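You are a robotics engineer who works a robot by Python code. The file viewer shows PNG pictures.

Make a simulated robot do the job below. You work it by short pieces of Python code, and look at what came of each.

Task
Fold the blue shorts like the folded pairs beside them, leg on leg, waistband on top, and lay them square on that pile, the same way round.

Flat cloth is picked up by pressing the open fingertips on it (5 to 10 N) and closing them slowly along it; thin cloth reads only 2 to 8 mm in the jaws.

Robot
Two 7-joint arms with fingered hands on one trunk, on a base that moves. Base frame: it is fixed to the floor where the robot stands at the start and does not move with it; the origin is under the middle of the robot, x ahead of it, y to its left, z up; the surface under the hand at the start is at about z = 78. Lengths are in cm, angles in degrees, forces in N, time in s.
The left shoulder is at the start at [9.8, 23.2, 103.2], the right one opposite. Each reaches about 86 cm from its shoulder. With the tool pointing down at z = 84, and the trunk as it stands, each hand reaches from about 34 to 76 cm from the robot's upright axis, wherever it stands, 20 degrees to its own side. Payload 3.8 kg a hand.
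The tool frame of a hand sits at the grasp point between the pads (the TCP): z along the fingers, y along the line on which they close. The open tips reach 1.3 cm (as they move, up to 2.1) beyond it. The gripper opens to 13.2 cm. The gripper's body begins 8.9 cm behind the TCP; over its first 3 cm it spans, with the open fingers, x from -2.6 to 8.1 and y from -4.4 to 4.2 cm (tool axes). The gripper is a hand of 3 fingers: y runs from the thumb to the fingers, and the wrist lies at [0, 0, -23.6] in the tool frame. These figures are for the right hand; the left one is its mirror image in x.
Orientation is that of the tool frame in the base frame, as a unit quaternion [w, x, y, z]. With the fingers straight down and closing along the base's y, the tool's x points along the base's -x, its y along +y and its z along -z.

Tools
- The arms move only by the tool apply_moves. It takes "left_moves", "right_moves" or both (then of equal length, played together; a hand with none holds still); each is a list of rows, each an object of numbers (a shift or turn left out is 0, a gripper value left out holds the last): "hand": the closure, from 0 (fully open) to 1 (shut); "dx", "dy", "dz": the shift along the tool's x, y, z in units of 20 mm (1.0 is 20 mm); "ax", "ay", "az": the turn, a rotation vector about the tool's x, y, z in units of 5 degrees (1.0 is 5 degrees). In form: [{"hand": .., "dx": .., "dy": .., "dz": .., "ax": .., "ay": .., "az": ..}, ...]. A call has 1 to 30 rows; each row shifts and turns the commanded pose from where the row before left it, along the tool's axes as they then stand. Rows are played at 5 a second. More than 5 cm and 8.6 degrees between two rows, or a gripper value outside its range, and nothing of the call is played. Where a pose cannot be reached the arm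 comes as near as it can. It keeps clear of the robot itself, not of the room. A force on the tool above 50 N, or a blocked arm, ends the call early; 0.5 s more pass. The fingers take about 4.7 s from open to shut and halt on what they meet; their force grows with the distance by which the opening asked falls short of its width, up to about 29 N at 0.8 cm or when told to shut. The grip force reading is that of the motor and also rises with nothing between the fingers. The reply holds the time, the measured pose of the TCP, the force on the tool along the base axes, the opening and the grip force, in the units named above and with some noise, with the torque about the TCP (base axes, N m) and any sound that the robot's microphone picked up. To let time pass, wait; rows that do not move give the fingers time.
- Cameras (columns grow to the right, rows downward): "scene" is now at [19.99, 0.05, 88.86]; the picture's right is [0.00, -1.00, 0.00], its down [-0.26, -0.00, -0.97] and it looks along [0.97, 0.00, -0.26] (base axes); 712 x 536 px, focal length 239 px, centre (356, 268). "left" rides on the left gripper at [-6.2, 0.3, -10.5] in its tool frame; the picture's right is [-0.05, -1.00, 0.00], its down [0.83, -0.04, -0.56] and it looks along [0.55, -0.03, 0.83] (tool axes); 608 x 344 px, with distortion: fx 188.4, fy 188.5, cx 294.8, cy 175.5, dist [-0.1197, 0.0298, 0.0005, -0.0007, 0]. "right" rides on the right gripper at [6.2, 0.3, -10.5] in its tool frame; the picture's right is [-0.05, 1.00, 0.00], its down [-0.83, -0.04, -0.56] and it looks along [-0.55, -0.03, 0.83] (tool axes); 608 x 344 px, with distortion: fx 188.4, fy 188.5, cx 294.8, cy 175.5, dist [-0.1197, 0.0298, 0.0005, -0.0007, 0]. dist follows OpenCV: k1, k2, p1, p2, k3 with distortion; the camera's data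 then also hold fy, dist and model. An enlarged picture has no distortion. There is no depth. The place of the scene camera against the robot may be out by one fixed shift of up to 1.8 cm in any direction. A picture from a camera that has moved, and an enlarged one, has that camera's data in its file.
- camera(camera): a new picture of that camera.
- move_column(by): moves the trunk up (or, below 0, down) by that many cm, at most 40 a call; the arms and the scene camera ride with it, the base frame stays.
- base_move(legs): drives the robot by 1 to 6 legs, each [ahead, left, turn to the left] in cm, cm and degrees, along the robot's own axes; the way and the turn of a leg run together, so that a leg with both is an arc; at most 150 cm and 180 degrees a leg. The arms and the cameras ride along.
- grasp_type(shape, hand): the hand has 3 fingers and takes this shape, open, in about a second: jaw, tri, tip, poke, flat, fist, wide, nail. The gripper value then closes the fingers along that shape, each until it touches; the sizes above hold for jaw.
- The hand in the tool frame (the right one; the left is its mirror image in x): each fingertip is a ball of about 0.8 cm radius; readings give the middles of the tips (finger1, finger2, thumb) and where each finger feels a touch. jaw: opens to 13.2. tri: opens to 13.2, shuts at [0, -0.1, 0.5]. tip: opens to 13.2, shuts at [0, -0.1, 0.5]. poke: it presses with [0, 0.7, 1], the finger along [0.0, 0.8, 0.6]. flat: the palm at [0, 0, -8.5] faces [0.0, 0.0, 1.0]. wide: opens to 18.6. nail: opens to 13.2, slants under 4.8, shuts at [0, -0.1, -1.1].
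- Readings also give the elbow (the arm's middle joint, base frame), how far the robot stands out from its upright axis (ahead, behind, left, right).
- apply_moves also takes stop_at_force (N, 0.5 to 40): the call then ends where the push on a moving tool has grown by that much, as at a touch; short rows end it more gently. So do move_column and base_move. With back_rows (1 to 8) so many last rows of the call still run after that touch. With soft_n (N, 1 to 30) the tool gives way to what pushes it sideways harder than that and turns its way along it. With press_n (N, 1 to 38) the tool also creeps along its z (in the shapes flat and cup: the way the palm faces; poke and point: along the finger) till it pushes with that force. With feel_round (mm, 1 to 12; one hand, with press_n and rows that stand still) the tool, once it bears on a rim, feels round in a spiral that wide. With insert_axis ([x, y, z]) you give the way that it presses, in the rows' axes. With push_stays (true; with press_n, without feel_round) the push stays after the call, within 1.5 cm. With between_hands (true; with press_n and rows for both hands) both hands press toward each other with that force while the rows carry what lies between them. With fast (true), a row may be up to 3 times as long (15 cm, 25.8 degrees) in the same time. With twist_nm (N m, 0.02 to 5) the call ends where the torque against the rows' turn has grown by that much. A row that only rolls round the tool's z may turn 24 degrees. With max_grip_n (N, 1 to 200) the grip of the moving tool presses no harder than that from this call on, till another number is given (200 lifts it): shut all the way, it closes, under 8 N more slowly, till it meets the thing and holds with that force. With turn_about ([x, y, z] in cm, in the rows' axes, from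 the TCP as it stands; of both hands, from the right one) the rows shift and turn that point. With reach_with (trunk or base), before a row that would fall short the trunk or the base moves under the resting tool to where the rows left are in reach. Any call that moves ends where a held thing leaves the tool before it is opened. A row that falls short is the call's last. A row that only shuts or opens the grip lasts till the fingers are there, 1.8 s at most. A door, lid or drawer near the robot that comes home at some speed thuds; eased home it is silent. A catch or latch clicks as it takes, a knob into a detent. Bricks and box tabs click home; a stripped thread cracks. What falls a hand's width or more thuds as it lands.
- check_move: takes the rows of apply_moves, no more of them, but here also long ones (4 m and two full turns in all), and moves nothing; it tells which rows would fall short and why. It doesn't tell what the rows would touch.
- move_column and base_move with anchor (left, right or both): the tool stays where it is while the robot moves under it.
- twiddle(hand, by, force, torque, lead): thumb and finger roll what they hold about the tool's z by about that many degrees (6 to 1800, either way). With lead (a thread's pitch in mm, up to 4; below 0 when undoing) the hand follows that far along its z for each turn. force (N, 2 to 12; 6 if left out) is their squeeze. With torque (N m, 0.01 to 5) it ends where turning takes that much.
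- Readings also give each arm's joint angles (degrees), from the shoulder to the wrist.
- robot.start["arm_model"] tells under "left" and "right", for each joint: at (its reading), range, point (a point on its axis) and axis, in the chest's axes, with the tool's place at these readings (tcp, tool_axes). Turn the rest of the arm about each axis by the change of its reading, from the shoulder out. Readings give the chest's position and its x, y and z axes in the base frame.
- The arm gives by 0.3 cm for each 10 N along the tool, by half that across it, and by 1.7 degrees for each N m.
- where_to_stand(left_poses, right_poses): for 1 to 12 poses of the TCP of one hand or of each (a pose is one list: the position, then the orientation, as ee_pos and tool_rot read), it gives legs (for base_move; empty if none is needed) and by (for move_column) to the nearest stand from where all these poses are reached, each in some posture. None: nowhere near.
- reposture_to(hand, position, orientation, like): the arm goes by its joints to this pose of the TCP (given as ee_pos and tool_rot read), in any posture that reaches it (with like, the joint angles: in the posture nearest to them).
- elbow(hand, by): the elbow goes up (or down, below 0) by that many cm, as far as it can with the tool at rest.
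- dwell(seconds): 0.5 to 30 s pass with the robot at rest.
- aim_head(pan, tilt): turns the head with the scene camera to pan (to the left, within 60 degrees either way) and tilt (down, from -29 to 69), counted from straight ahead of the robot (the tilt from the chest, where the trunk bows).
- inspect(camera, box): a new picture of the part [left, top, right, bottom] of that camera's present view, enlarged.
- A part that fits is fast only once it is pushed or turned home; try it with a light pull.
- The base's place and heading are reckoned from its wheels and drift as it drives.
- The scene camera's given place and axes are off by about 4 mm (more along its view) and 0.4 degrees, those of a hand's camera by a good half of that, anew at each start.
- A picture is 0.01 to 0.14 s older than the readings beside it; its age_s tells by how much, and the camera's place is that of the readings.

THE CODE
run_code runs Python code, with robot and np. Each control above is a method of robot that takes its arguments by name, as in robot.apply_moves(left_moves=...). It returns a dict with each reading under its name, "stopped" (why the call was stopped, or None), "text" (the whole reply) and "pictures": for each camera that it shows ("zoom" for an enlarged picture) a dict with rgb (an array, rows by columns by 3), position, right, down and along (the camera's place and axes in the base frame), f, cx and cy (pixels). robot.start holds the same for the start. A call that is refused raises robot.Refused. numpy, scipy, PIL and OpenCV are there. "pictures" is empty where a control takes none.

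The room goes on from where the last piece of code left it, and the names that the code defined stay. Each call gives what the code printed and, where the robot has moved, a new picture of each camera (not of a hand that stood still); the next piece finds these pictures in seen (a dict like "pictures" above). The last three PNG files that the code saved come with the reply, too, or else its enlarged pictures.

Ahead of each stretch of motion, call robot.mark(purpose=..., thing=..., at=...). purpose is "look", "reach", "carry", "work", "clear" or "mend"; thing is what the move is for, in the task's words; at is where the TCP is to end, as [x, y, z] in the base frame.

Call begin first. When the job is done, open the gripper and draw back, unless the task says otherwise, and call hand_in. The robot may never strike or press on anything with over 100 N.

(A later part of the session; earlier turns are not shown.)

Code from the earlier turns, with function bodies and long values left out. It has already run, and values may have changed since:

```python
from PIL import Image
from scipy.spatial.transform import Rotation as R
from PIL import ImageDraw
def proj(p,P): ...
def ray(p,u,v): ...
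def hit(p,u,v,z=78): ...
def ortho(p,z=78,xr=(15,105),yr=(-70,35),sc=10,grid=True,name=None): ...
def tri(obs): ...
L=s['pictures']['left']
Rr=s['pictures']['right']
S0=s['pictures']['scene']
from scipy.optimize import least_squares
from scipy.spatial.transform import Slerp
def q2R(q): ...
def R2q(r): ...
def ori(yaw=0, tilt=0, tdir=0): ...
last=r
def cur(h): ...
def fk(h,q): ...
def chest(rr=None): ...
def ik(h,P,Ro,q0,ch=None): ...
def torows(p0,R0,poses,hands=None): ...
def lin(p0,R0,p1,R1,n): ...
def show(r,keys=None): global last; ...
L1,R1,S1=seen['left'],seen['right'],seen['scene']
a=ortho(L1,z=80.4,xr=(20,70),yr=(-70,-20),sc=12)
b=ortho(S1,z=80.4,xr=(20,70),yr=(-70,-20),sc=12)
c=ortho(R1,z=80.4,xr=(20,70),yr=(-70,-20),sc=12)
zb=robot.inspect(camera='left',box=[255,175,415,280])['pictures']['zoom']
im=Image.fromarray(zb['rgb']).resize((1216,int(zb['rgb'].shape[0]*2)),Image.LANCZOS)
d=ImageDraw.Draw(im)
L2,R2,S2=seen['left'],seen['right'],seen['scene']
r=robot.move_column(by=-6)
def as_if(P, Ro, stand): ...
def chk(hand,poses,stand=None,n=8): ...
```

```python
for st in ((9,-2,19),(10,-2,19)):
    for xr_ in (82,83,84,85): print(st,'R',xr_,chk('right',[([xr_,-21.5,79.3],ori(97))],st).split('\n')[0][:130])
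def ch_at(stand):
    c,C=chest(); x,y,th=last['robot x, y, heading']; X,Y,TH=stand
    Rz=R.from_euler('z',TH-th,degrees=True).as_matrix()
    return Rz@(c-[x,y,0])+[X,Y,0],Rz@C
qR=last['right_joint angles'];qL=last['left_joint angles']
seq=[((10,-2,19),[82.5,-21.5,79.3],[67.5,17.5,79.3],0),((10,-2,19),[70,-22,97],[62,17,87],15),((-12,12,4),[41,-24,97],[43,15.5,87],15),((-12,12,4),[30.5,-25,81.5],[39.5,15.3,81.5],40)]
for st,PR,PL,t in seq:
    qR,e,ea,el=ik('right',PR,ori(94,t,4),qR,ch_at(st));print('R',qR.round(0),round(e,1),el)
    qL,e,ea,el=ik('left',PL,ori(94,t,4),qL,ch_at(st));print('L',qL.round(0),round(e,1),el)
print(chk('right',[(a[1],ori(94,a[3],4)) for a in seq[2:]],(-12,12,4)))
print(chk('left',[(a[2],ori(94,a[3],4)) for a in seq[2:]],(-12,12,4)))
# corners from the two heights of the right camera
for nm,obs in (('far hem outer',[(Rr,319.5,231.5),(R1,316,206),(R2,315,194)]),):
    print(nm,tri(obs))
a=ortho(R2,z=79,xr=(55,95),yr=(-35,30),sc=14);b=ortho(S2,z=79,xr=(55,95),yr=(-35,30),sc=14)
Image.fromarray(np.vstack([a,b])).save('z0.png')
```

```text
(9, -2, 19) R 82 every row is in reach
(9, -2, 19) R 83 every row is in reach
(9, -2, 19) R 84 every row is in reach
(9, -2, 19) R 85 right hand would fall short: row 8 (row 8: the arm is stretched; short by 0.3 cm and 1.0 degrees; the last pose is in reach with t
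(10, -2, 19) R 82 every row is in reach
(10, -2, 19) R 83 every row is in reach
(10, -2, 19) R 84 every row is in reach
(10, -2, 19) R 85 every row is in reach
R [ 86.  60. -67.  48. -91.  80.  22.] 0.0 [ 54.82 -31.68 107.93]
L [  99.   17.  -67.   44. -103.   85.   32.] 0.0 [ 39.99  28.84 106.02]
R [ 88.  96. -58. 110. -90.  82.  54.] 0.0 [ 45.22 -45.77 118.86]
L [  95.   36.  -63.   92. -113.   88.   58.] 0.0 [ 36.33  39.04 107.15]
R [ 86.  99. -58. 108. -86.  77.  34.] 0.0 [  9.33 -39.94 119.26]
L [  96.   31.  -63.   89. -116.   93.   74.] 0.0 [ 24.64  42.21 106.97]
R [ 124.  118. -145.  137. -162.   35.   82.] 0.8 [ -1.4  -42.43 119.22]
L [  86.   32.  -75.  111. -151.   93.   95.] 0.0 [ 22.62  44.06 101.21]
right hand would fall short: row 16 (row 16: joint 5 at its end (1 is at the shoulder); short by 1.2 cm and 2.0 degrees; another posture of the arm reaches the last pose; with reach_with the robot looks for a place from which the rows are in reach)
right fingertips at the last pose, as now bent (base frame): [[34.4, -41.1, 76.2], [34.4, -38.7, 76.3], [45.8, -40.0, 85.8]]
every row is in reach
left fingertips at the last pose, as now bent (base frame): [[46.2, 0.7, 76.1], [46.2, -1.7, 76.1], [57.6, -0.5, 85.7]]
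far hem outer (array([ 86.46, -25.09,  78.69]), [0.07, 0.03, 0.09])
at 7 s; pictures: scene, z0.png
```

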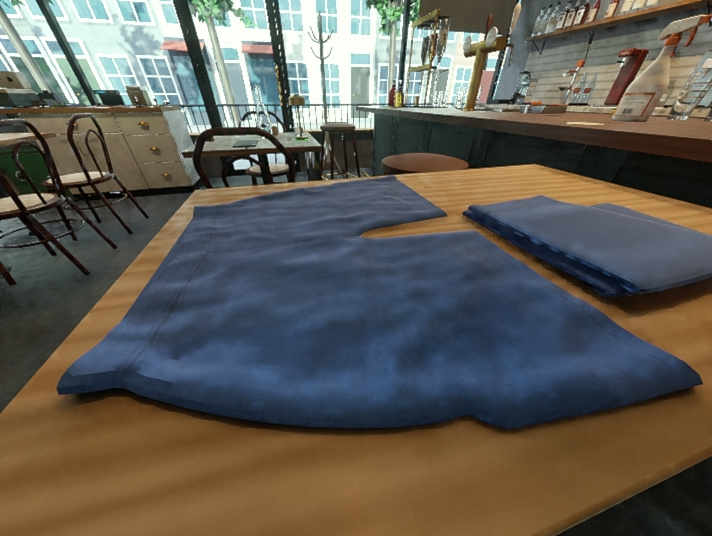

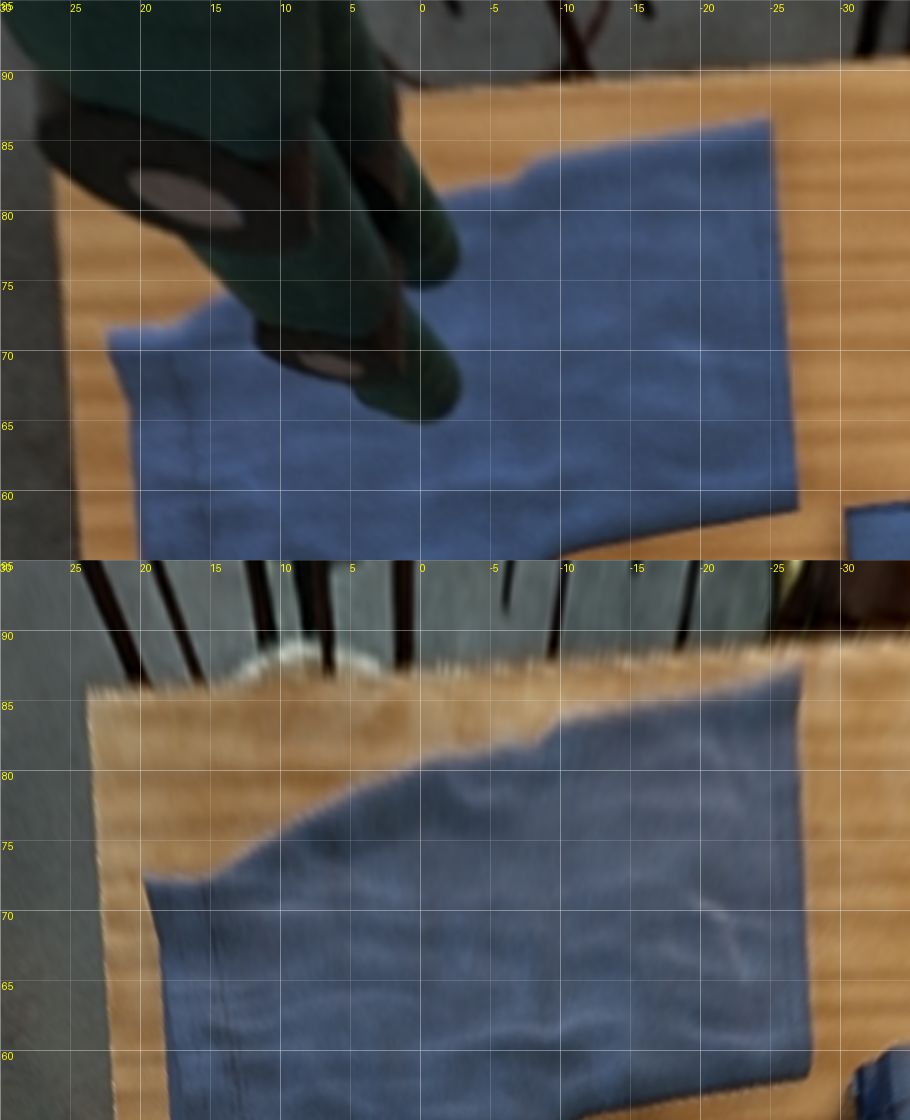

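```python
def arc_leg(stand):
    x,y,th=last['robot x, y, heading']; X,Y,TH=stand
    d=R.from_euler('z',-th,degrees=True).apply([X-x,Y-y,0])[:2]; t=np.radians(TH-th)
    if abs(t)<1e-4: return [float(d[0]),float(d[1]),0.0]
    a,b=np.sin(t)/t,(1-np.cos(t))/t
    v=np.linalg.solve([[a,-b],[b,a]],d)
    return [float(v[0]),float(v[1]),float(TH-th)]
robot.mark(purpose='reach',thing='far side seam of the blue shorts',at=[83,-21.8,79.5])
leg=arc_leg((9.2,-2,18));print(leg)
r=robot.base_move(legs=[leg]); show(r); print(r['text'][-300:])
```

```text
[8.80867929019293, -3.257725969073932, 18.1]
time_s=9.0 | stopped=None | left_ee_pos=[49.71, 26.11, 108.09] | left_contact_force=[-0.1, 0.2, 0.0] | left_width=13.19 | left_finger_force=0.1 | left_joint angles=[109.0, 56.2, -49.0, 98.0, -77.8, 115.1, -19.5] | right_ee_pos=[68.45, -14.2, 111.09] | right_contact_force=[0.0, 0.0, 0.1] | right_width=13.19 | right_finger_force=0.0 | right_joint angles=[111.9, 72.5, -56.5, 82.2, -79.4, 115.2, 129.0] | robot x, y, heading=[9.07, -2.05, 18.0] | chest position=[11.65, -1.02, 112.05]
51.51, -35.1, 121.6]
trunk travel left (down, up): [-41.8, 6.3]
robot x, y, heading: [9.07, -2.05, 18.0]
stands out: [58.0, 28.0, 46.0, 52.0]
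chest position: [11.65, -1.02, 112.05]
chest axes: [[0.8866, 0.2885, -0.3616], [-0.3094, 0.9509, 0.0], [0.3438, 0.1118, 0.9323]]
head pan, tilt: [-12.1, 35.0]
at 9 s; pictures: scene, right, left
```

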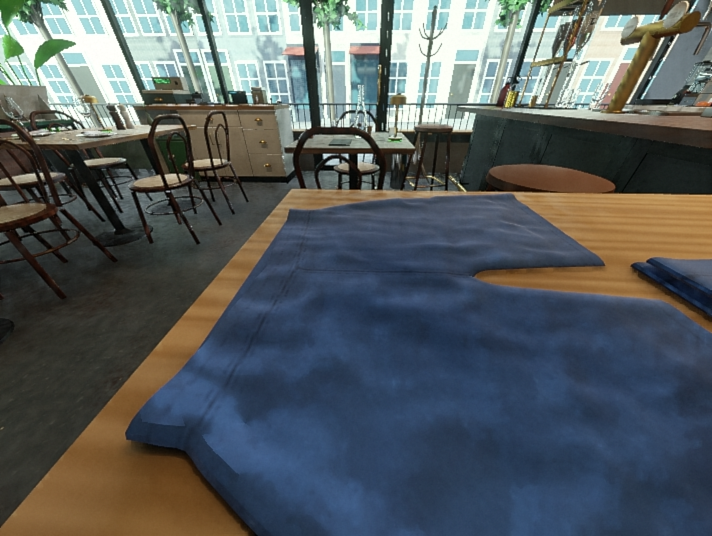

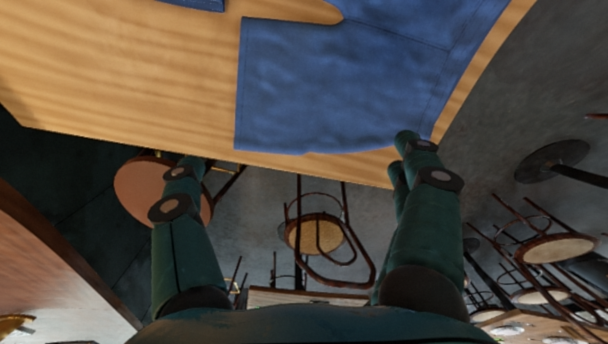

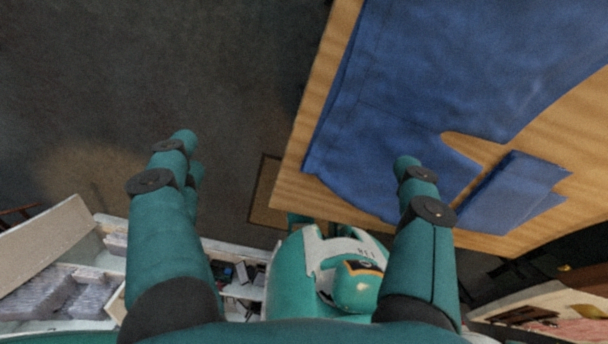

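```python
from scipy.interpolate import PchipInterpolator, CubicSpline
from scipy.spatial.transform import RotationSpline
def path(h,wps,n,ease=True,ts=None):
    p0,R0=cur(h)
    P=np.array([p0]+[w[0] for w in wps],float);Rs=[R0]+[w[1] for w in wps]
    if ts is None:
        seg=[max(np.linalg.norm(P[i+1]-P[i]),np.degrees((Rs[i].inv()*Rs[i+1]).magnitude())*0.5,1e-3) for i in range(len(wps))]
        ts=np.r_[0,np.cumsum(seg)];ts=ts/ts[-1]
    t=np.linspace(0,1,n+1)[1:]
    if ease: t=0.55*t+0.45*(1-np.cos(np.pi*t))/2
    f=CubicSpline(ts,P,bc_type='natural') if len(wps)>1 else (lambda x:P[0]+(P[1]-P[0])*x)
    sl=Slerp(ts,R.concatenate(Rs))
    return [(f(min(x,1)),sl(min(x,1))) for x in t]
def mk(h,wps,n,hand=None,ease=True,ts=None):
    p0,R0=cur(h);pp=path(h,wps,n,ease,ts)
    if hand is not None and not isinstance(hand,(list,np.ndarray)): hand=[hand]*n
    rows=torows(p0,R0,pp,hand)
    ms=max(2*np.linalg.norm([a['dx'],a['dy'],a['dz']]) for a in rows);mr=max(5*np.linalg.norm([a['ax'],a['ay'],a['az']]) for a in rows)
    assert ms<4.95 and mr<8.55,(h,ms,mr)
    return rows
def tips(h,rr=None):
    rr=rr or last
    return np.array(rr[h+'_ee_pos'])+q2R(rr[h+'_tool_rot']).apply(np.array(rr[h+'_fingertips']))
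Rr3=seen['right']
a=ortho(Rr3,z=78.8,xr=(55,95),yr=(-35,30),sc=14,name='z0.png')
n=17
hv=list(np.linspace(0,0.71,n+1)[1:])
lm=mk('left',[([68.2,17.3,83],ori(94))],n,hv)
rm=mk('right',[([83.0,-21.8,83],ori(97))],n,hv)
c=robot.check_move(left_moves=lm,right_moves=rm);print(c['text'])
if 'short' not in c['text']:
    r=robot.apply_moves(left_moves=lm,right_moves=rm);show(r)
    print(r['left_fingertips'],r['right_fingertips']);print(tips('left'),tips('right'))
```

```text
every row is in reach
left fingertips at the last pose, as now bent (base frame): [[60.7, 18.0, 82.6], [60.9, 15.6, 82.6], [75.6, 17.8, 82.7]]
right fingertips at the last pose, as now bent (base frame): [[75.8, -23.9, 82.5], [75.5, -21.5, 82.5], [90.4, -20.9, 82.7]]
time_s=12.8 | stopped=None | left_ee_pos=[68.16, 17.31, 83.03] | left_contact_force=[-0.2, 0.1, 0.1] | left_width=3.74 | left_finger_force=0.1 | left_joint angles=[106.4, 18.6, -77.7, 41.1, -90.2, 83.8, 30.6] | right_ee_pos=[82.99, -21.76, 83.07] | right_contact_force=[-0.1, -0.1, 0.0] | right_width=3.5 | right_finger_force=0.0 | right_joint angles=[92.4, 57.5, -70.9, 41.4, -88.2, 83.3, 14.9] | robot x, y, heading=[9.1, -2.05, 18.0] | chest position=[11.6, -1.05, 112.07]
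[[-1.27, 2.72, 0.51], [1.24, 2.67, 0.52], [-0.1, -2.5, 0.34]] [[1.21, 2.34, 0.38], [-1.22, 2.39, 0.39], [0.04, -2.25, 0.3]]
[[65.36 18.39 82.53]
 [65.58 15.89 82.52]
 [70.65 17.58 82.68]] [[ 80.81 -23.24  82.69]
 [ 80.47 -20.84  82.68]
 [ 85.23 -21.53  82.77]]
at 13 s; pictures: scene, right, left, z0.png
```

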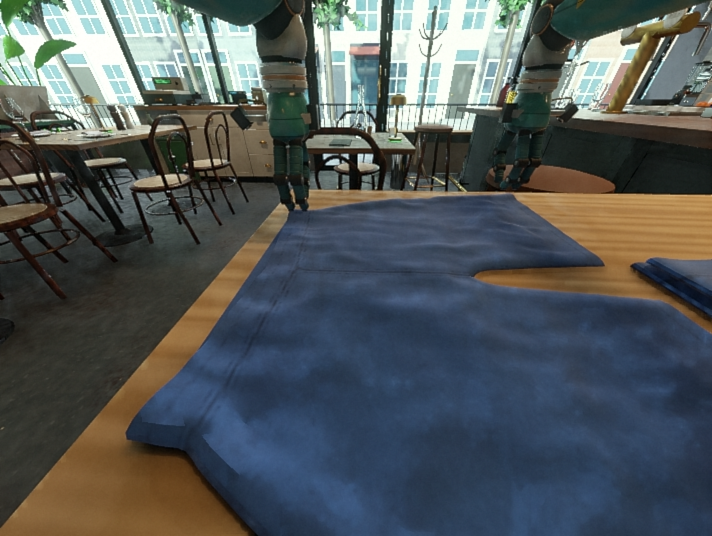

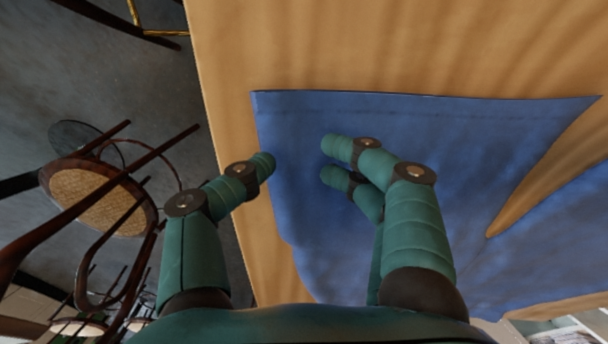

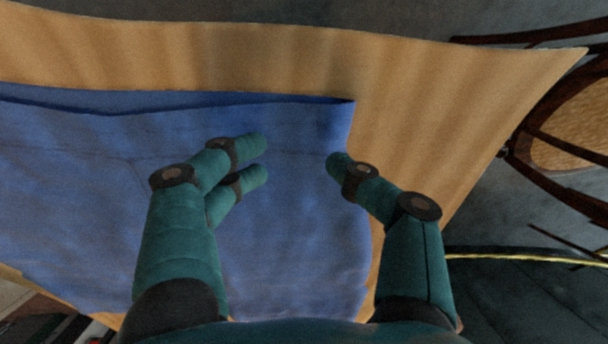

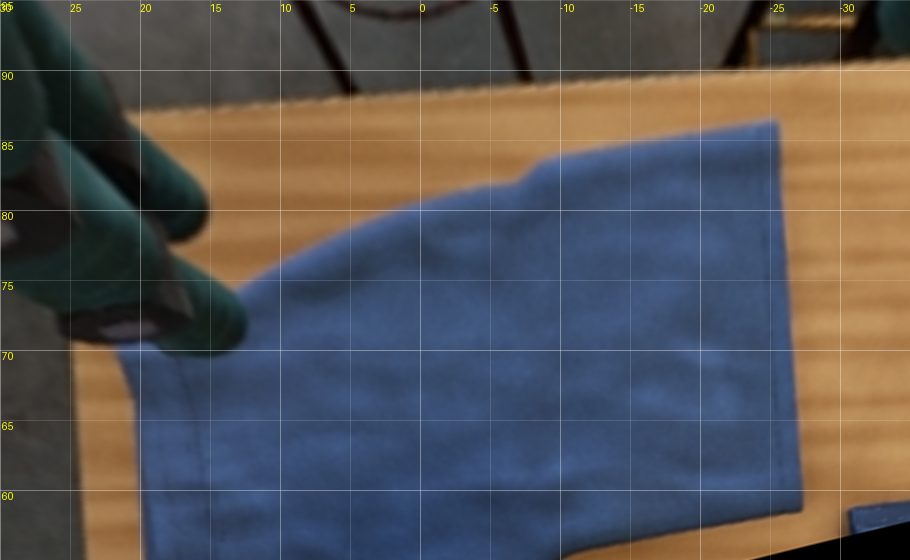

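```python
def ortho_t(p,z,xr,yr,sc,pts=()):
    im=Image.fromarray(ortho(p,z=z,xr=xr,yr=yr,sc=sc));d=ImageDraw.Draw(im)
    for t in pts:
        u,v=(yr[1]-t[1])*sc,(xr[1]-t[0])*sc;q=0.8*sc
        d.ellipse([u-q,v-q,u+q,v+q],outline='red',width=2)
    return np.array(im)
a=ortho_t(seen['left'],79.0,(58,78),(7,27),32,tips('left'));b=ortho_t(seen['right'],78.8,(73,93),(-32,-12),32,tips('right'))
Image.fromarray(np.hstack([a,b])).save('z0.png')
Lh,Rh=seen['left'],seen['right']
print('hem corner',tri([(Rh,251,91),(Rr3,234.5,149),(Rr,319.5,231.5)]))
print('waist corner',tri([(Lh,355,100.5),(Rr,519,178),(R2,470.5,147.5)]))
print('table NL',tri([(L,256,228),(L1,261,200),(L2,264.5,189)]),'FL',tri([(Lh,587,48),(Rr,494,220.5),(R1,471,198)]))
z1=robot.inspect(camera='left',box=[190,70,400,220])['pictures']['zoom'];z2=robot.inspect(camera='right',box=[210,70,420,220])['pictures']['zoom']
Image.fromarray(np.hstack([z1['rgb'],z2['rgb']])).save('z1.png')
```

```text
hem corner (array([ 86.57, -25.28,  78.53]), [0.16, 0.08, 0.16])
waist corner (array([70.94, 21.52, 80.02]), [0.99, 0.39, 0.74])
table NL (array([17.29, 22.02, 78.14]), [0.15, 0.23, 0.11]) FL (array([86.59, 26.39, 78.79]), [0.31, 0.41, 0.41])
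at 13 s; pictures: z0.png, z1.png
```

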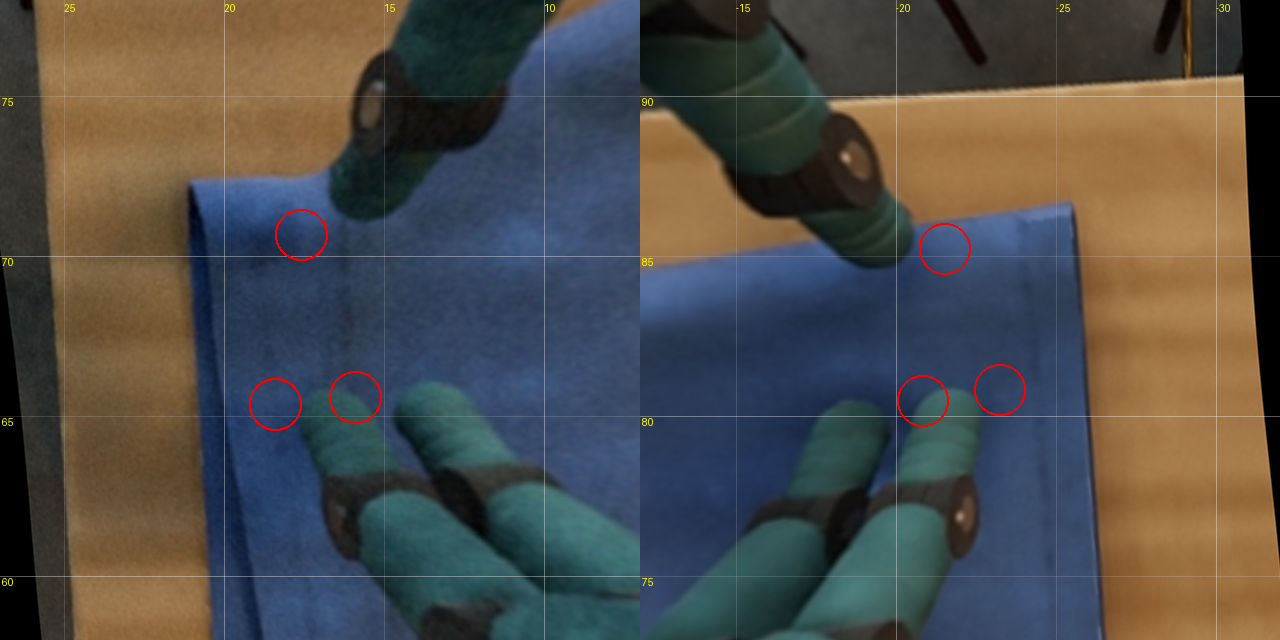

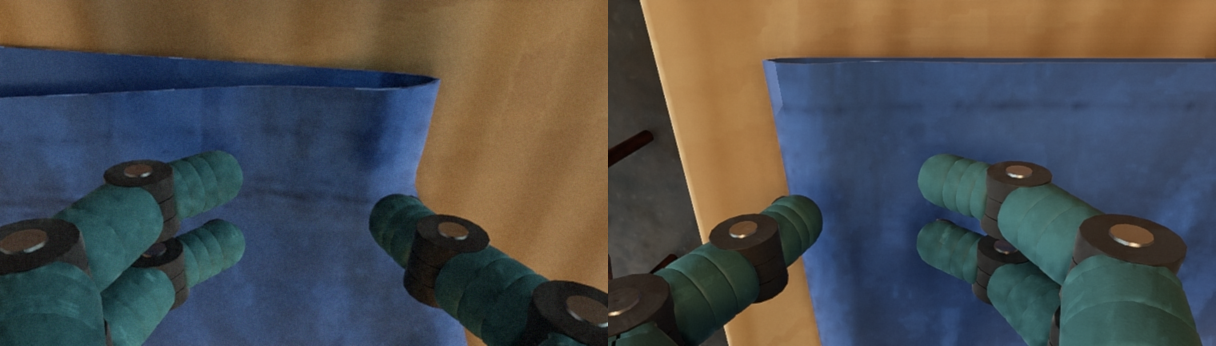

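```python
lm=mk('left',[([69.4,17.8,80.1],ori(94))],4,0.67)
rm=mk('right',[([83.3,-22.1,80.1],ori(97))],4,0.66)
c=robot.check_move(left_moves=mk('left',[([69.4,17.8,79.1],ori(94))],4,0.67),right_moves=mk('right',[([83.3,-22.1,79.1],ori(97))],4,0.66));print(c['text'])
if 'short' not in c['text']:
    r=robot.apply_moves(left_moves=lm,right_moves=rm,stop_at_force=6);show(r)
    r=robot.apply_moves(left_moves=[{}]*5,right_moves=[{}]*5,press_n=7);show(r);print(r['text'])
    print(tips('left'),tips('right'))
    z1=robot.inspect(camera='left',box=[190,70,400,220])['pictures']['zoom'];z2=robot.inspect(camera='right',box=[210,70,420,220])['pictures']['zoom']
    Image.fromarray(np.hstack([z1['rgb'],z2['rgb']])).save('z1.png')
```

```text
every row is in reach
left fingertips at the last pose, as now bent (base frame): [[66.6, 18.8, 78.6], [66.8, 16.4, 78.6], [71.9, 18.0, 78.8]]
right fingertips at the last pose, as now bent (base frame): [[81.1, -23.6, 78.7], [80.8, -21.2, 78.7], [85.6, -21.9, 78.8]]
time_s=14.5 | stopped=None | left_ee_pos=[69.41, 17.77, 80.08] | left_contact_force=[-0.5, 0.2, 0.3] | left_width=4.27 | left_finger_force=0.0 | left_joint angles=[105.0, 12.7, -78.2, 28.7, -90.7, 81.0, 24.1] | right_ee_pos=[83.29, -22.1, 80.06] | right_contact_force=[-0.2, -0.2, 0.2] | right_width=4.41 | right_finger_force=0.0 | right_joint angles=[90.4, 54.6, -71.0, 36.6, -88.3, 80.6, 12.4] | robot x, y, heading=[9.1, -2.05, 18.0] | chest position=[11.6, -1.06, 112.07]
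time_s=16.1 | stopped=None | left_ee_pos=[69.32, 17.81, 79.83] | left_contact_force=[0.4, 0.5, 8.8] | left_width=4.23 | left_finger_force=0.0 | left_joint angles=[104.9, 11.8, -78.2, 27.0, -90.6, 80.9, 23.2] | right_ee_pos=[83.28, -22.11, 79.62] | right_contact_force=[0.9, 0.1, 7.4] | right_width=4.38 | right_finger_force=0.1 | right_joint angles=[90.3, 53.5, -71.0, 34.4, -88.2, 80.5, 11.3] | robot x, y, heading=[9.1, -2.05, 18.0] | chest position=[11.49, -1.03, 112.11]
time_s: 16.1
left_ee_pos: [69.32, 17.81, 79.83]
left_tool_rot: [-0.001, 0.733, -0.68, 0.001]
left_contact_force: [0.4, 0.5, 8.8]
left_mean force: [-0.01, 0.54, 5.52]
left_torque: [-0.04, 0.23, 0.01]
left_width: 4.23
left_finger_force: 0.0
left_shape: jaw
left_fingertips: [[-1.21, 2.86, 0.53], [1.16, 2.91, 0.47], [0.01, -3.1, 0.31]]
left_joint angles: [104.9, 11.8, -78.2, 27.0, -90.6, 80.9, 23.2]
left_elbow: [40.61, 24.5, 108.1]
right_ee_pos: [83.28, -22.11, 79.62]
right_tool_rot: [0.0, 0.748, -0.664, -0.002]
right_contact_force: [0.9, 0.1, 7.4]
right_mean force: [0.15, 0.09, 5.07]
right_torque: [0.0, 0.24, 0.0]
right_width: 4.38
right_finger_force: 0.1
right_shape: jaw
right_fingertips: [[1.2, 3.12, 0.46], [-1.16, 2.99, 0.52], [-0.05, -3.15, 0.4]]
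right_joint angles: [90.3, 53.5, -71.0, 34.4, -88.2, 80.5, 11.3]
right_elbow: [54.59, -28.49, 108.09]
left joints allow a turn about the tool's z of: [190.0, -150.0]
right joints allow a turn about the tool's z of: [160.0, -180.0]
trunk travel left (down, up): [-41.8, 6.3]
robot x, y, heading: [9.1, -2.05, 18.0]
stands out: [71.0, 28.0, 31.0, 52.0]
chest position: [11.49, -1.03, 112.11]
chest axes: [[0.8873, 0.2889, -0.3594], [-0.3097, 0.9508, -0.0004], [0.3417, 0.1116, 0.9332]]
head pan, tilt: [-12.1, 35.0]
[[66.38 18.8  79.29]
 [66.51 16.44 79.35]
 [72.41 18.03 79.53]] [[ 80.32 -23.67  79.16]
 [ 80.17 -21.31  79.11]
 [ 86.4  -21.69  79.21]]
at 16 s; pictures: scene, right, left, z1.png
```

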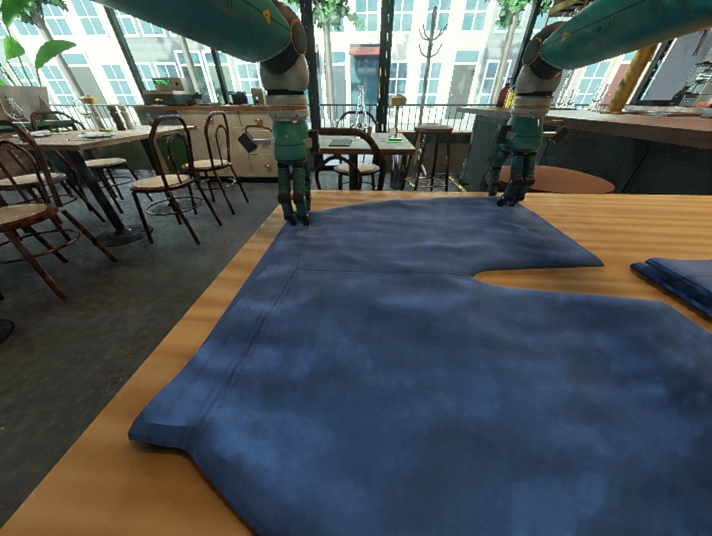

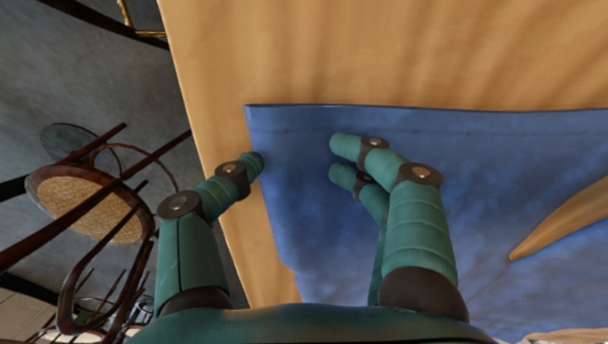

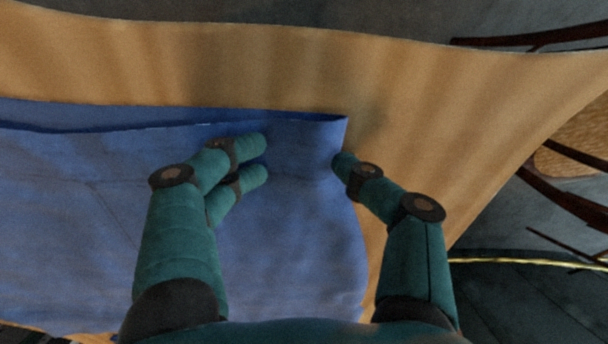

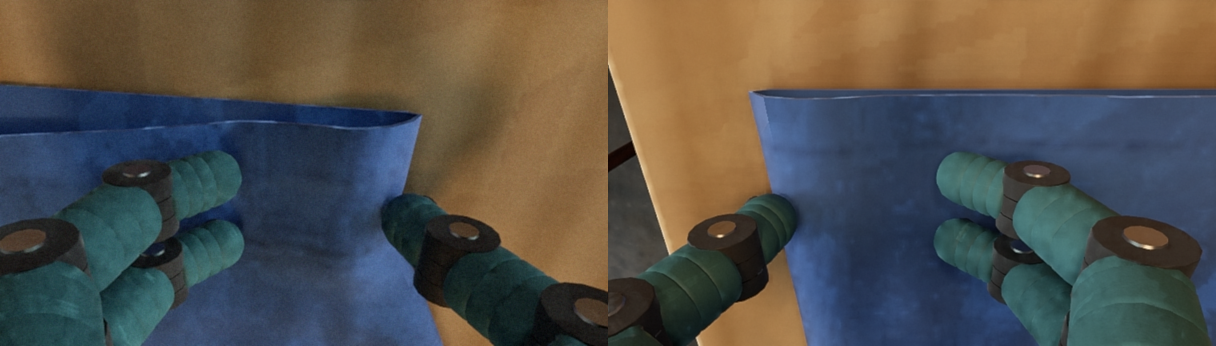

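```python
def cop(h,rr=None):
    rr=rr or last
    F=np.array(rr[h+'_contact_force']);T=np.array(rr[h+'_torque'])
    # place of the load on the plane of the tips, from the TCP (cm, base axes)
    dz=-1.3
    return np.array([(-T[1]*100+dz*F[0])/F[2],(T[0]*100+dz*F[1])/F[2]]).round(1)
pl,_=cur('left');pr,_=cur('right')
lm=mk('left',[(pl+[-1.0,-0.07,0],ori(94,-3.5,4))],3,ease=False)+[{}]*2
rm=mk('right',[(pr+[-0.3,-0.03,0],ori(97,-2.5,7))],3,ease=False)+[{}]*2
r=robot.apply_moves(left_moves=lm,right_moves=rm,press_n=7);show(r)
print(cop('left'),cop('right'));print(tips('left'),tips('right'))
print([l for l in r['text'].split('\n') if 'touch' in l or 'short' in l])
z1=robot.inspect(camera='left',box=[190,70,400,220])['pictures']['zoom'];z2=robot.inspect(camera='right',box=[210,70,420,220])['pictures']['zoom']
Image.fromarray(np.hstack([z1['rgb'],z2['rgb']])).save('z1.png')
```

```text
time_s=17.6 | stopped=None | left_ee_pos=[68.47, 17.67, 79.8] | left_contact_force=[2.3, -0.4, 6.3] | left_width=4.3 | left_finger_force=0.1 | left_joint angles=[105.5, 8.7, -77.6, 20.3, -89.3, 83.9, 18.9] | right_ee_pos=[83.06, -22.09, 79.59] | right_contact_force=[1.3, 0.2, 8.0] | right_width=4.48 | right_finger_force=0.0 | right_joint angles=[91.3, 51.1, -71.4, 29.8, -88.1, 82.4, 8.9] | robot x, y, heading=[9.1, -2.05, 18.0] | chest position=[11.52, -1.04, 112.11]
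[ 0.  -0.2] [-0.2  0.5]
[[65.32 18.63 79.31]
 [65.38 16.3  79.34]
 [71.54 17.86 79.32]] [[ 80.01 -23.73  79.1 ]
 [ 79.77 -21.34  79.23]
 [ 86.2  -21.67  79.08]]
['left_touch: [-, -, [-0.23, -3.56, 1.38]]', 'right_touch: [-, -, [-0.56, -3.49, 1.43]]']
at 18 s; pictures: scene, left, z1.png
```

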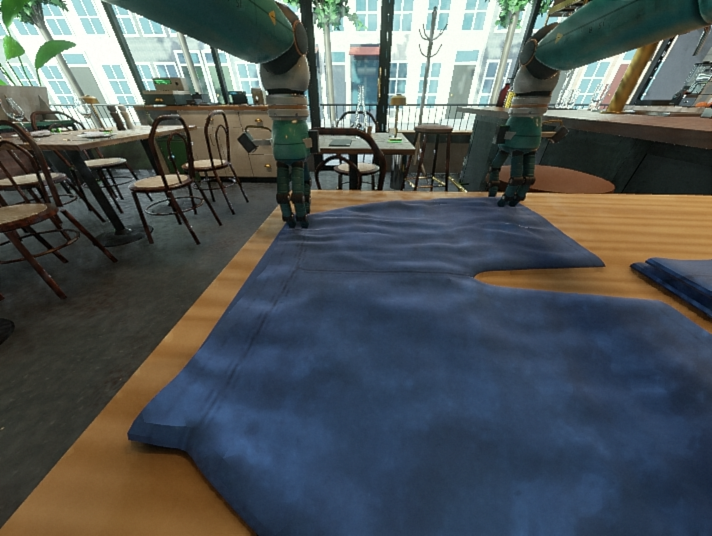

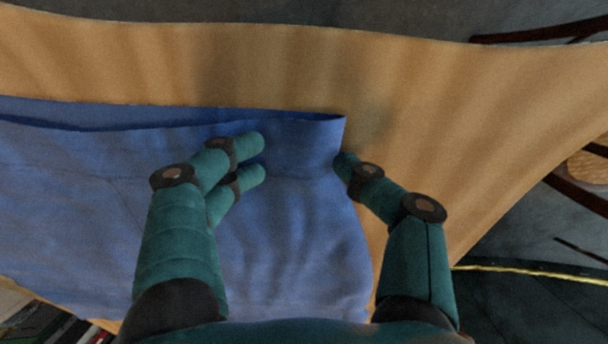

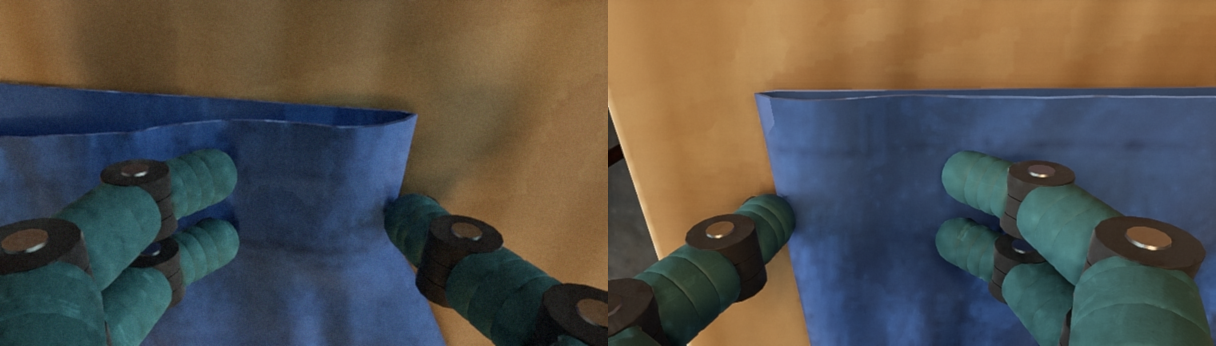

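```python
robot.mark(purpose='work',thing='blue shorts: pinch the far side seam',at=[81.6,-22.3,79.6])
hl=list(np.linspace(0.67,1,9)[1:]);hr=list(np.linspace(0.66,1,9)[1:])
pl,Rl=cur('left');pr,Rr_=cur('right')
lm=mk('left',[(pl+[-0.9,-0.06,0],Rl)],8,hl,ease=False)+[{'hand':1}]*3
rm=mk('right',[(pr+[-1.5,-0.18,0],Rr_)],8,hr,ease=False)+[{'hand':1}]*3
r=robot.apply_moves(left_moves=lm,right_moves=rm,press_n=7);show(r)
print(r['left_fingertips'],r['right_fingertips'])
def zz(boxl=[190,70,400,220],boxr=[200,70,410,220],name='z1.png'):
    z1=robot.inspect(camera='left',box=boxl)['pictures']['zoom'];z2=robot.inspect(camera='right',box=boxr)['pictures']['zoom']
    Image.fromarray(np.hstack([z1['rgb'],z2['rgb']])).save(name)
    return z1,z2
print([l for l in r['text'].split('\n') if 'touch' in l or 'short' in l])
zz();
```

```text
time_s=20.0 | stopped=None | left_ee_pos=[67.56, 17.58, 79.56] | left_contact_force=[0.9, -2.2, 6.1] | left_width=1.29 | left_finger_force=29.5 | left_joint angles=[104.2, 13.4, -78.0, 30.7, -89.7, 83.8, 24.5] | right_ee_pos=[81.54, -22.32, 79.44] | right_contact_force=[1.6, 1.5, 7.1] | right_width=1.08 | right_finger_force=29.1 | right_joint angles=[88.9, 56.9, -71.2, 42.3, -88.1, 81.5, 15.3] | robot x, y, heading=[9.09, -2.05, 18.0] | chest position=[11.51, -1.04, 112.1]
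[[-1.18, 0.86, 0.23], [1.22, 0.82, 0.21], [-0.05, -0.69, 0.03]] [[1.15, 0.82, 0.39], [-1.26, 0.84, 0.26], [0.0, -0.48, -0.05]]
[]
at 20 s; pictures: scene, right, left, z1.png
```

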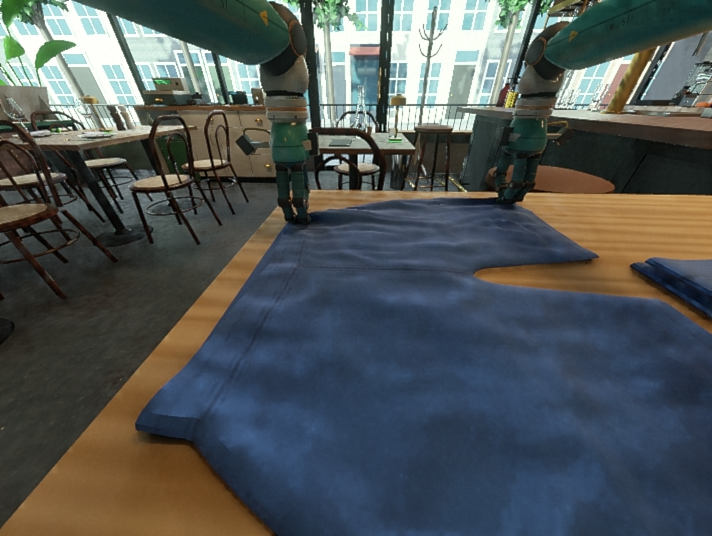

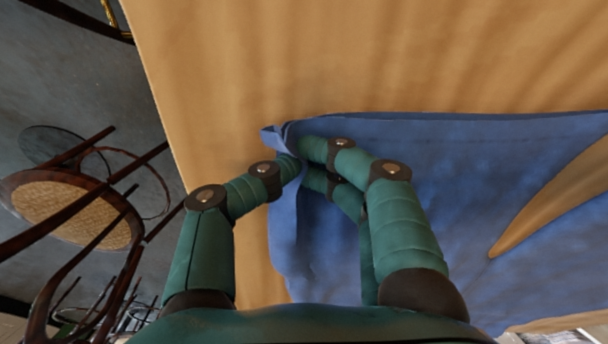

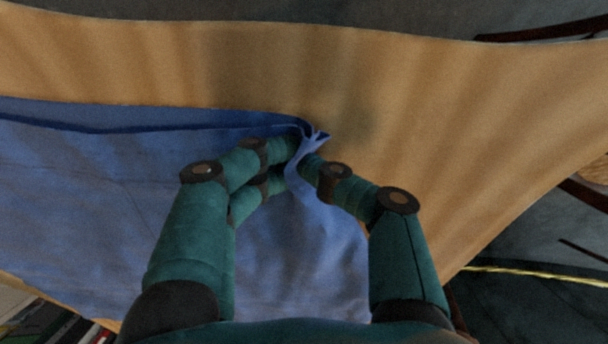

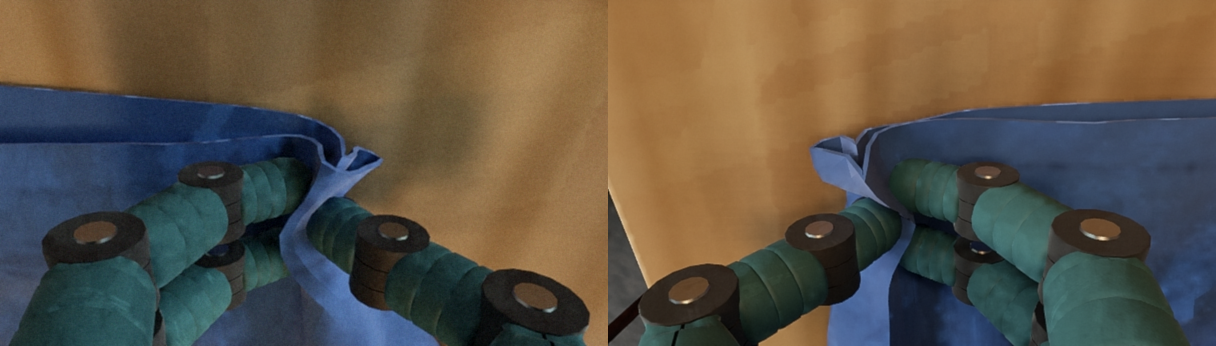

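```python
# scene camera offset from points known from the hand cameras
obs=[(S2,360.5,279,[54.02,-9.11,78.75]),(S2,464,274.5,[52.0,-27.8,78.8]),(S2,440,254,[58.6,-27.2,78.5]),(S2,392,206,[86.5,-25.2,78.8]),(S2,205,222,[87.2,26.5,78.05]),
     (S1,361,238,[54.02,-9.11,78.75]),(S1,475,233,[52.0,-27.8,78.8]),(S1,446,216,[58.6,-27.2,78.5]),(S1,192,192,[87.2,26.5,78.05]),
     (S2,118,447,[32.3,18.35,78.7]),(S1,58,393,[32.3,18.35,78.7]),(S0,95,360,[32.3,18.35,78.7]),(S0,423,277,[54.02,-9.11,78.75]),(S0,524,269,[58.6,-27.2,78.5])]
def fix(p,x=None):
    x=SC if x is None else x
    B=np.array([p['right'],p['down'],p['along']]).T
    B2=B@R.from_rotvec(np.radians(x[3:6])).as_matrix()
    q=dict(p);q['position']=np.array(p['position'])+B@x[:3];q['right'],q['down'],q['along']=B2.T
    return q
def res(x): return np.r_[np.concatenate([(proj(fix(p,x),P)-[u,v])*np.linalg.norm(np.array(P)-p['position'])/238/0.25 for p,u,v,P in obs]),x[:3]/1.0,x[3:]/0.4]
o=least_squares(res,np.zeros(6),loss='soft_l1');SC=o.x;print(SC,(res(SC)[:-6]*0.25).reshape(-1,2).round(2).tolist())
Sg=robot.camera(camera='scene')['pictures']['scene']
ortho(fix(Sg),z=78.8,xr=(20,92),yr=(-40,30),sc=14,name='z0.png')
ortho(fix(S2),z=78.8,xr=(20,92),yr=(-70,30),sc=12,name='z2.png');
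```

```text
[-0.83  0.23 -1.13  0.08 -0.36 -0.6 ] [[0.13, -0.29], [-0.75, -0.51], [0.04, 0.31], [-0.65, 0.39], [0.48, -0.03], [0.03, -0.51], [-0.87, -0.48], [0.25, 0.26], [1.21, -0.44], [-0.11, 1.25], [0.1, 1.11], [-0.07, 0.1], [0.11, -0.58], [-0.28, -0.13]]
at 20 s; pictures: z0.png, z2.png
```

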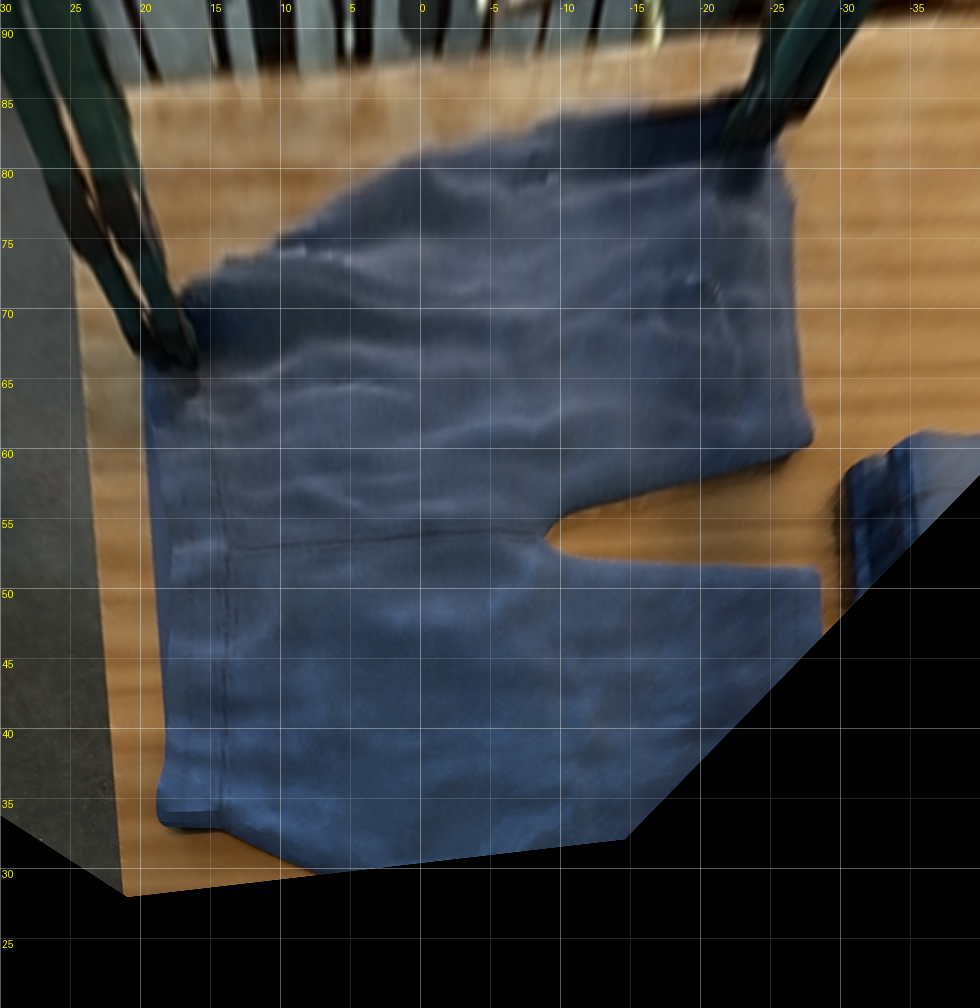

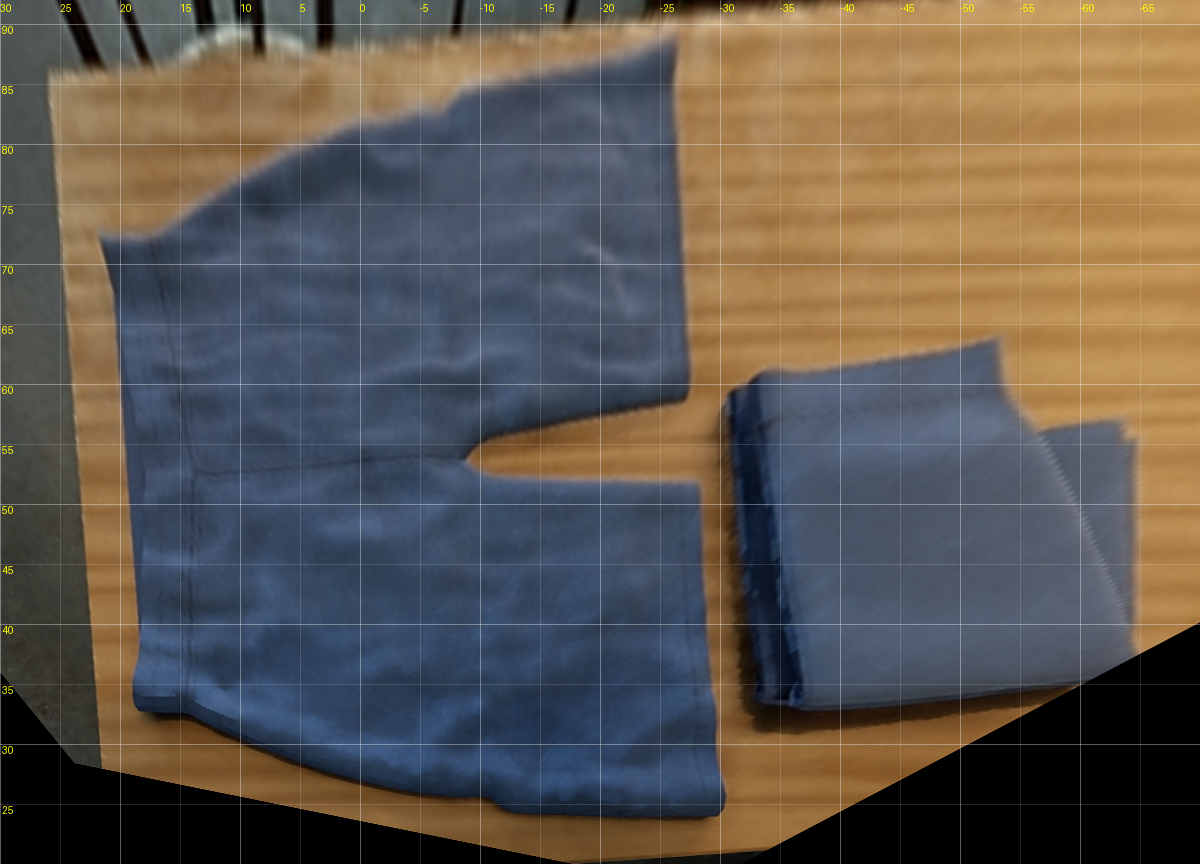

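```python
nrm=np.array([0.998,0.065,0]);FL_=np.array([52.5,16.6,79.3]);FR_=np.array([55.15,-24.0,79.3])
def PL(u,h): return FL_+nrm*u+[0,0,h]
def PR(u,h): return FR_+nrm*u+[0,0,h]
robot.mark(purpose='work',thing='blue shorts: fold leg on leg',at=[29.5,-25.7,81.5])
lm=mk('left',[(PL(13.3,5.3),ori(97,3,4)),(PL(10,9.5),ori(100,12,10))],11,1)
rm=mk('right',[(PR(22.6,10.6),ori(99,3,4)),(PR(15,19.5),ori(102,12,10))],11,1)
c=robot.check_move(left_moves=lm,right_moves=rm);print(c['text'])
if 'short' not in c['text']:
    r=robot.apply_moves(left_moves=lm,right_moves=rm);show(r)
```

```text
every row is in reach
left fingertips at the last pose, as now bent (base frame): [[61.5, 18.4, 88.2], [62.0, 16.0, 88.2], [63.1, 17.4, 88.7]]
right fingertips at the last pose, as now bent (base frame): [[69.7, -24.4, 98.0], [69.2, -22.1, 98.0], [70.6, -23.0, 98.7]]
time_s=22.6 | stopped=None | left_ee_pos=[62.44, 17.27, 88.56] | left_contact_force=[-0.2, -0.5, -0.5] | left_width=0.94 | left_finger_force=28.6 | left_joint angles=[107.4, 38.6, -77.7, 85.7, -98.5, 80.5, 63.3] | right_ee_pos=[70.16, -23.09, 98.49] | right_contact_force=[-0.1, 0.7, -0.6] | right_width=1.08 | right_finger_force=29.1 | right_joint angles=[93.0, 93.6, -61.5, 103.1, -85.4, 84.7, 39.5] | robot x, y, heading=[9.09, -2.05, 18.0] | chest position=[11.58, -1.05, 112.09]
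at 23 s; pictures: scene, right, left
```

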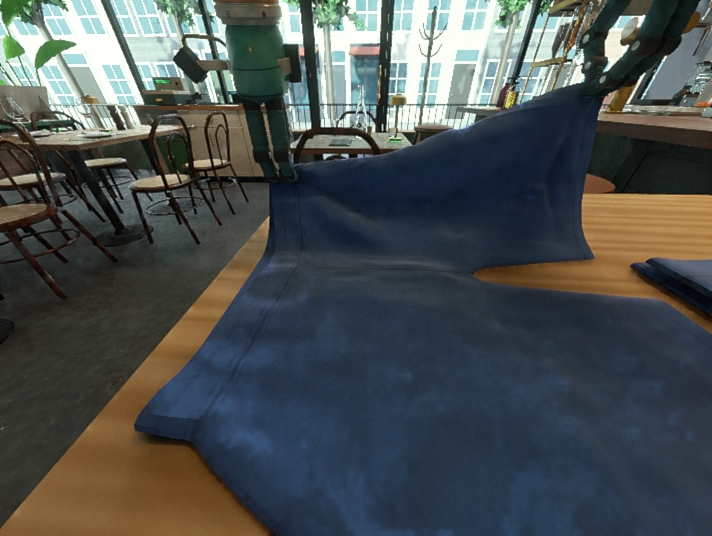

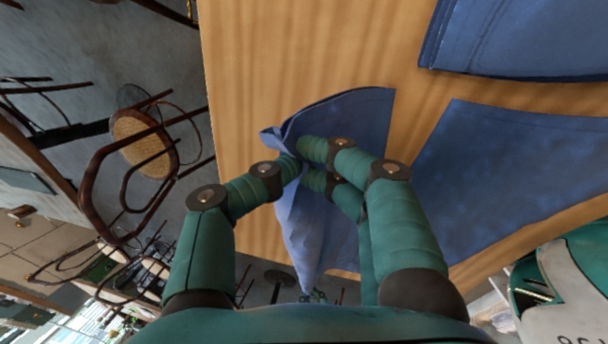

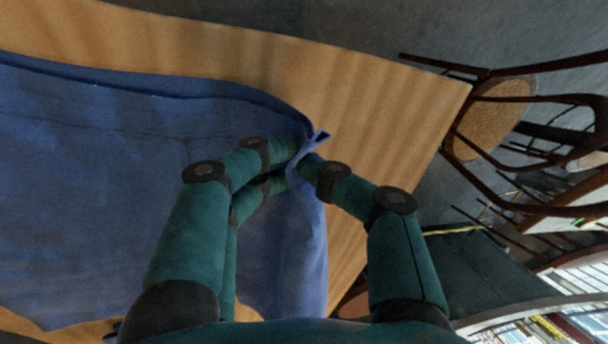

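```python
def stand_for(l1,r1):
    l0,r0=cur('left')[0][:2],cur('right')[0][:2];l1=np.array(l1)[:2];r1=np.array(r1)[:2]
    a=np.arctan2(*(r1-l1)[::-1])-np.arctan2(*(r0-l0)[::-1]);a=(a+np.pi)%(2*np.pi)-np.pi
    M=np.array([[np.cos(a),-np.sin(a)],[np.sin(a),np.cos(a)]])
    x,y,th=last['robot x, y, heading']
    b=M@(np.array([x,y])-(l0+r0)/2)+(l1+r1)/2
    return (float(b[0]),float(b[1]),float(th+np.degrees(a)))
st=stand_for(PL(-10,9.5),PR(-15.3,19.5));leg=arc_leg(st);print(st,leg)
r=robot.base_move(legs=[leg]);show(r)
```

```text
(-13.967600774877937, 10.650964033065694, 3.483002370786723) [-20.340767169758845, 16.82081179536413, -14.516997629213277]
time_s=25.5 | stopped=None | left_ee_pos=[41.69, 17.08, 88.48] | left_contact_force=[0.0, -0.5, -0.4] | left_width=0.91 | left_finger_force=28.8 | left_joint angles=[107.4, 38.6, -77.8, 85.8, -98.7, 80.4, 63.4] | right_ee_pos=[39.75, -23.99, 98.47] | right_contact_force=[0.0, 0.6, -0.5] | right_width=1.08 | right_finger_force=29.0 | right_joint angles=[93.0, 93.5, -61.5, 103.0, -85.3, 84.7, 39.4] | robot x, y, heading=[-14.64, 10.71, 4.6] | chest position=[-12.1, 11.12, 112.08]
at 26 s; pictures: scene, right, left
```

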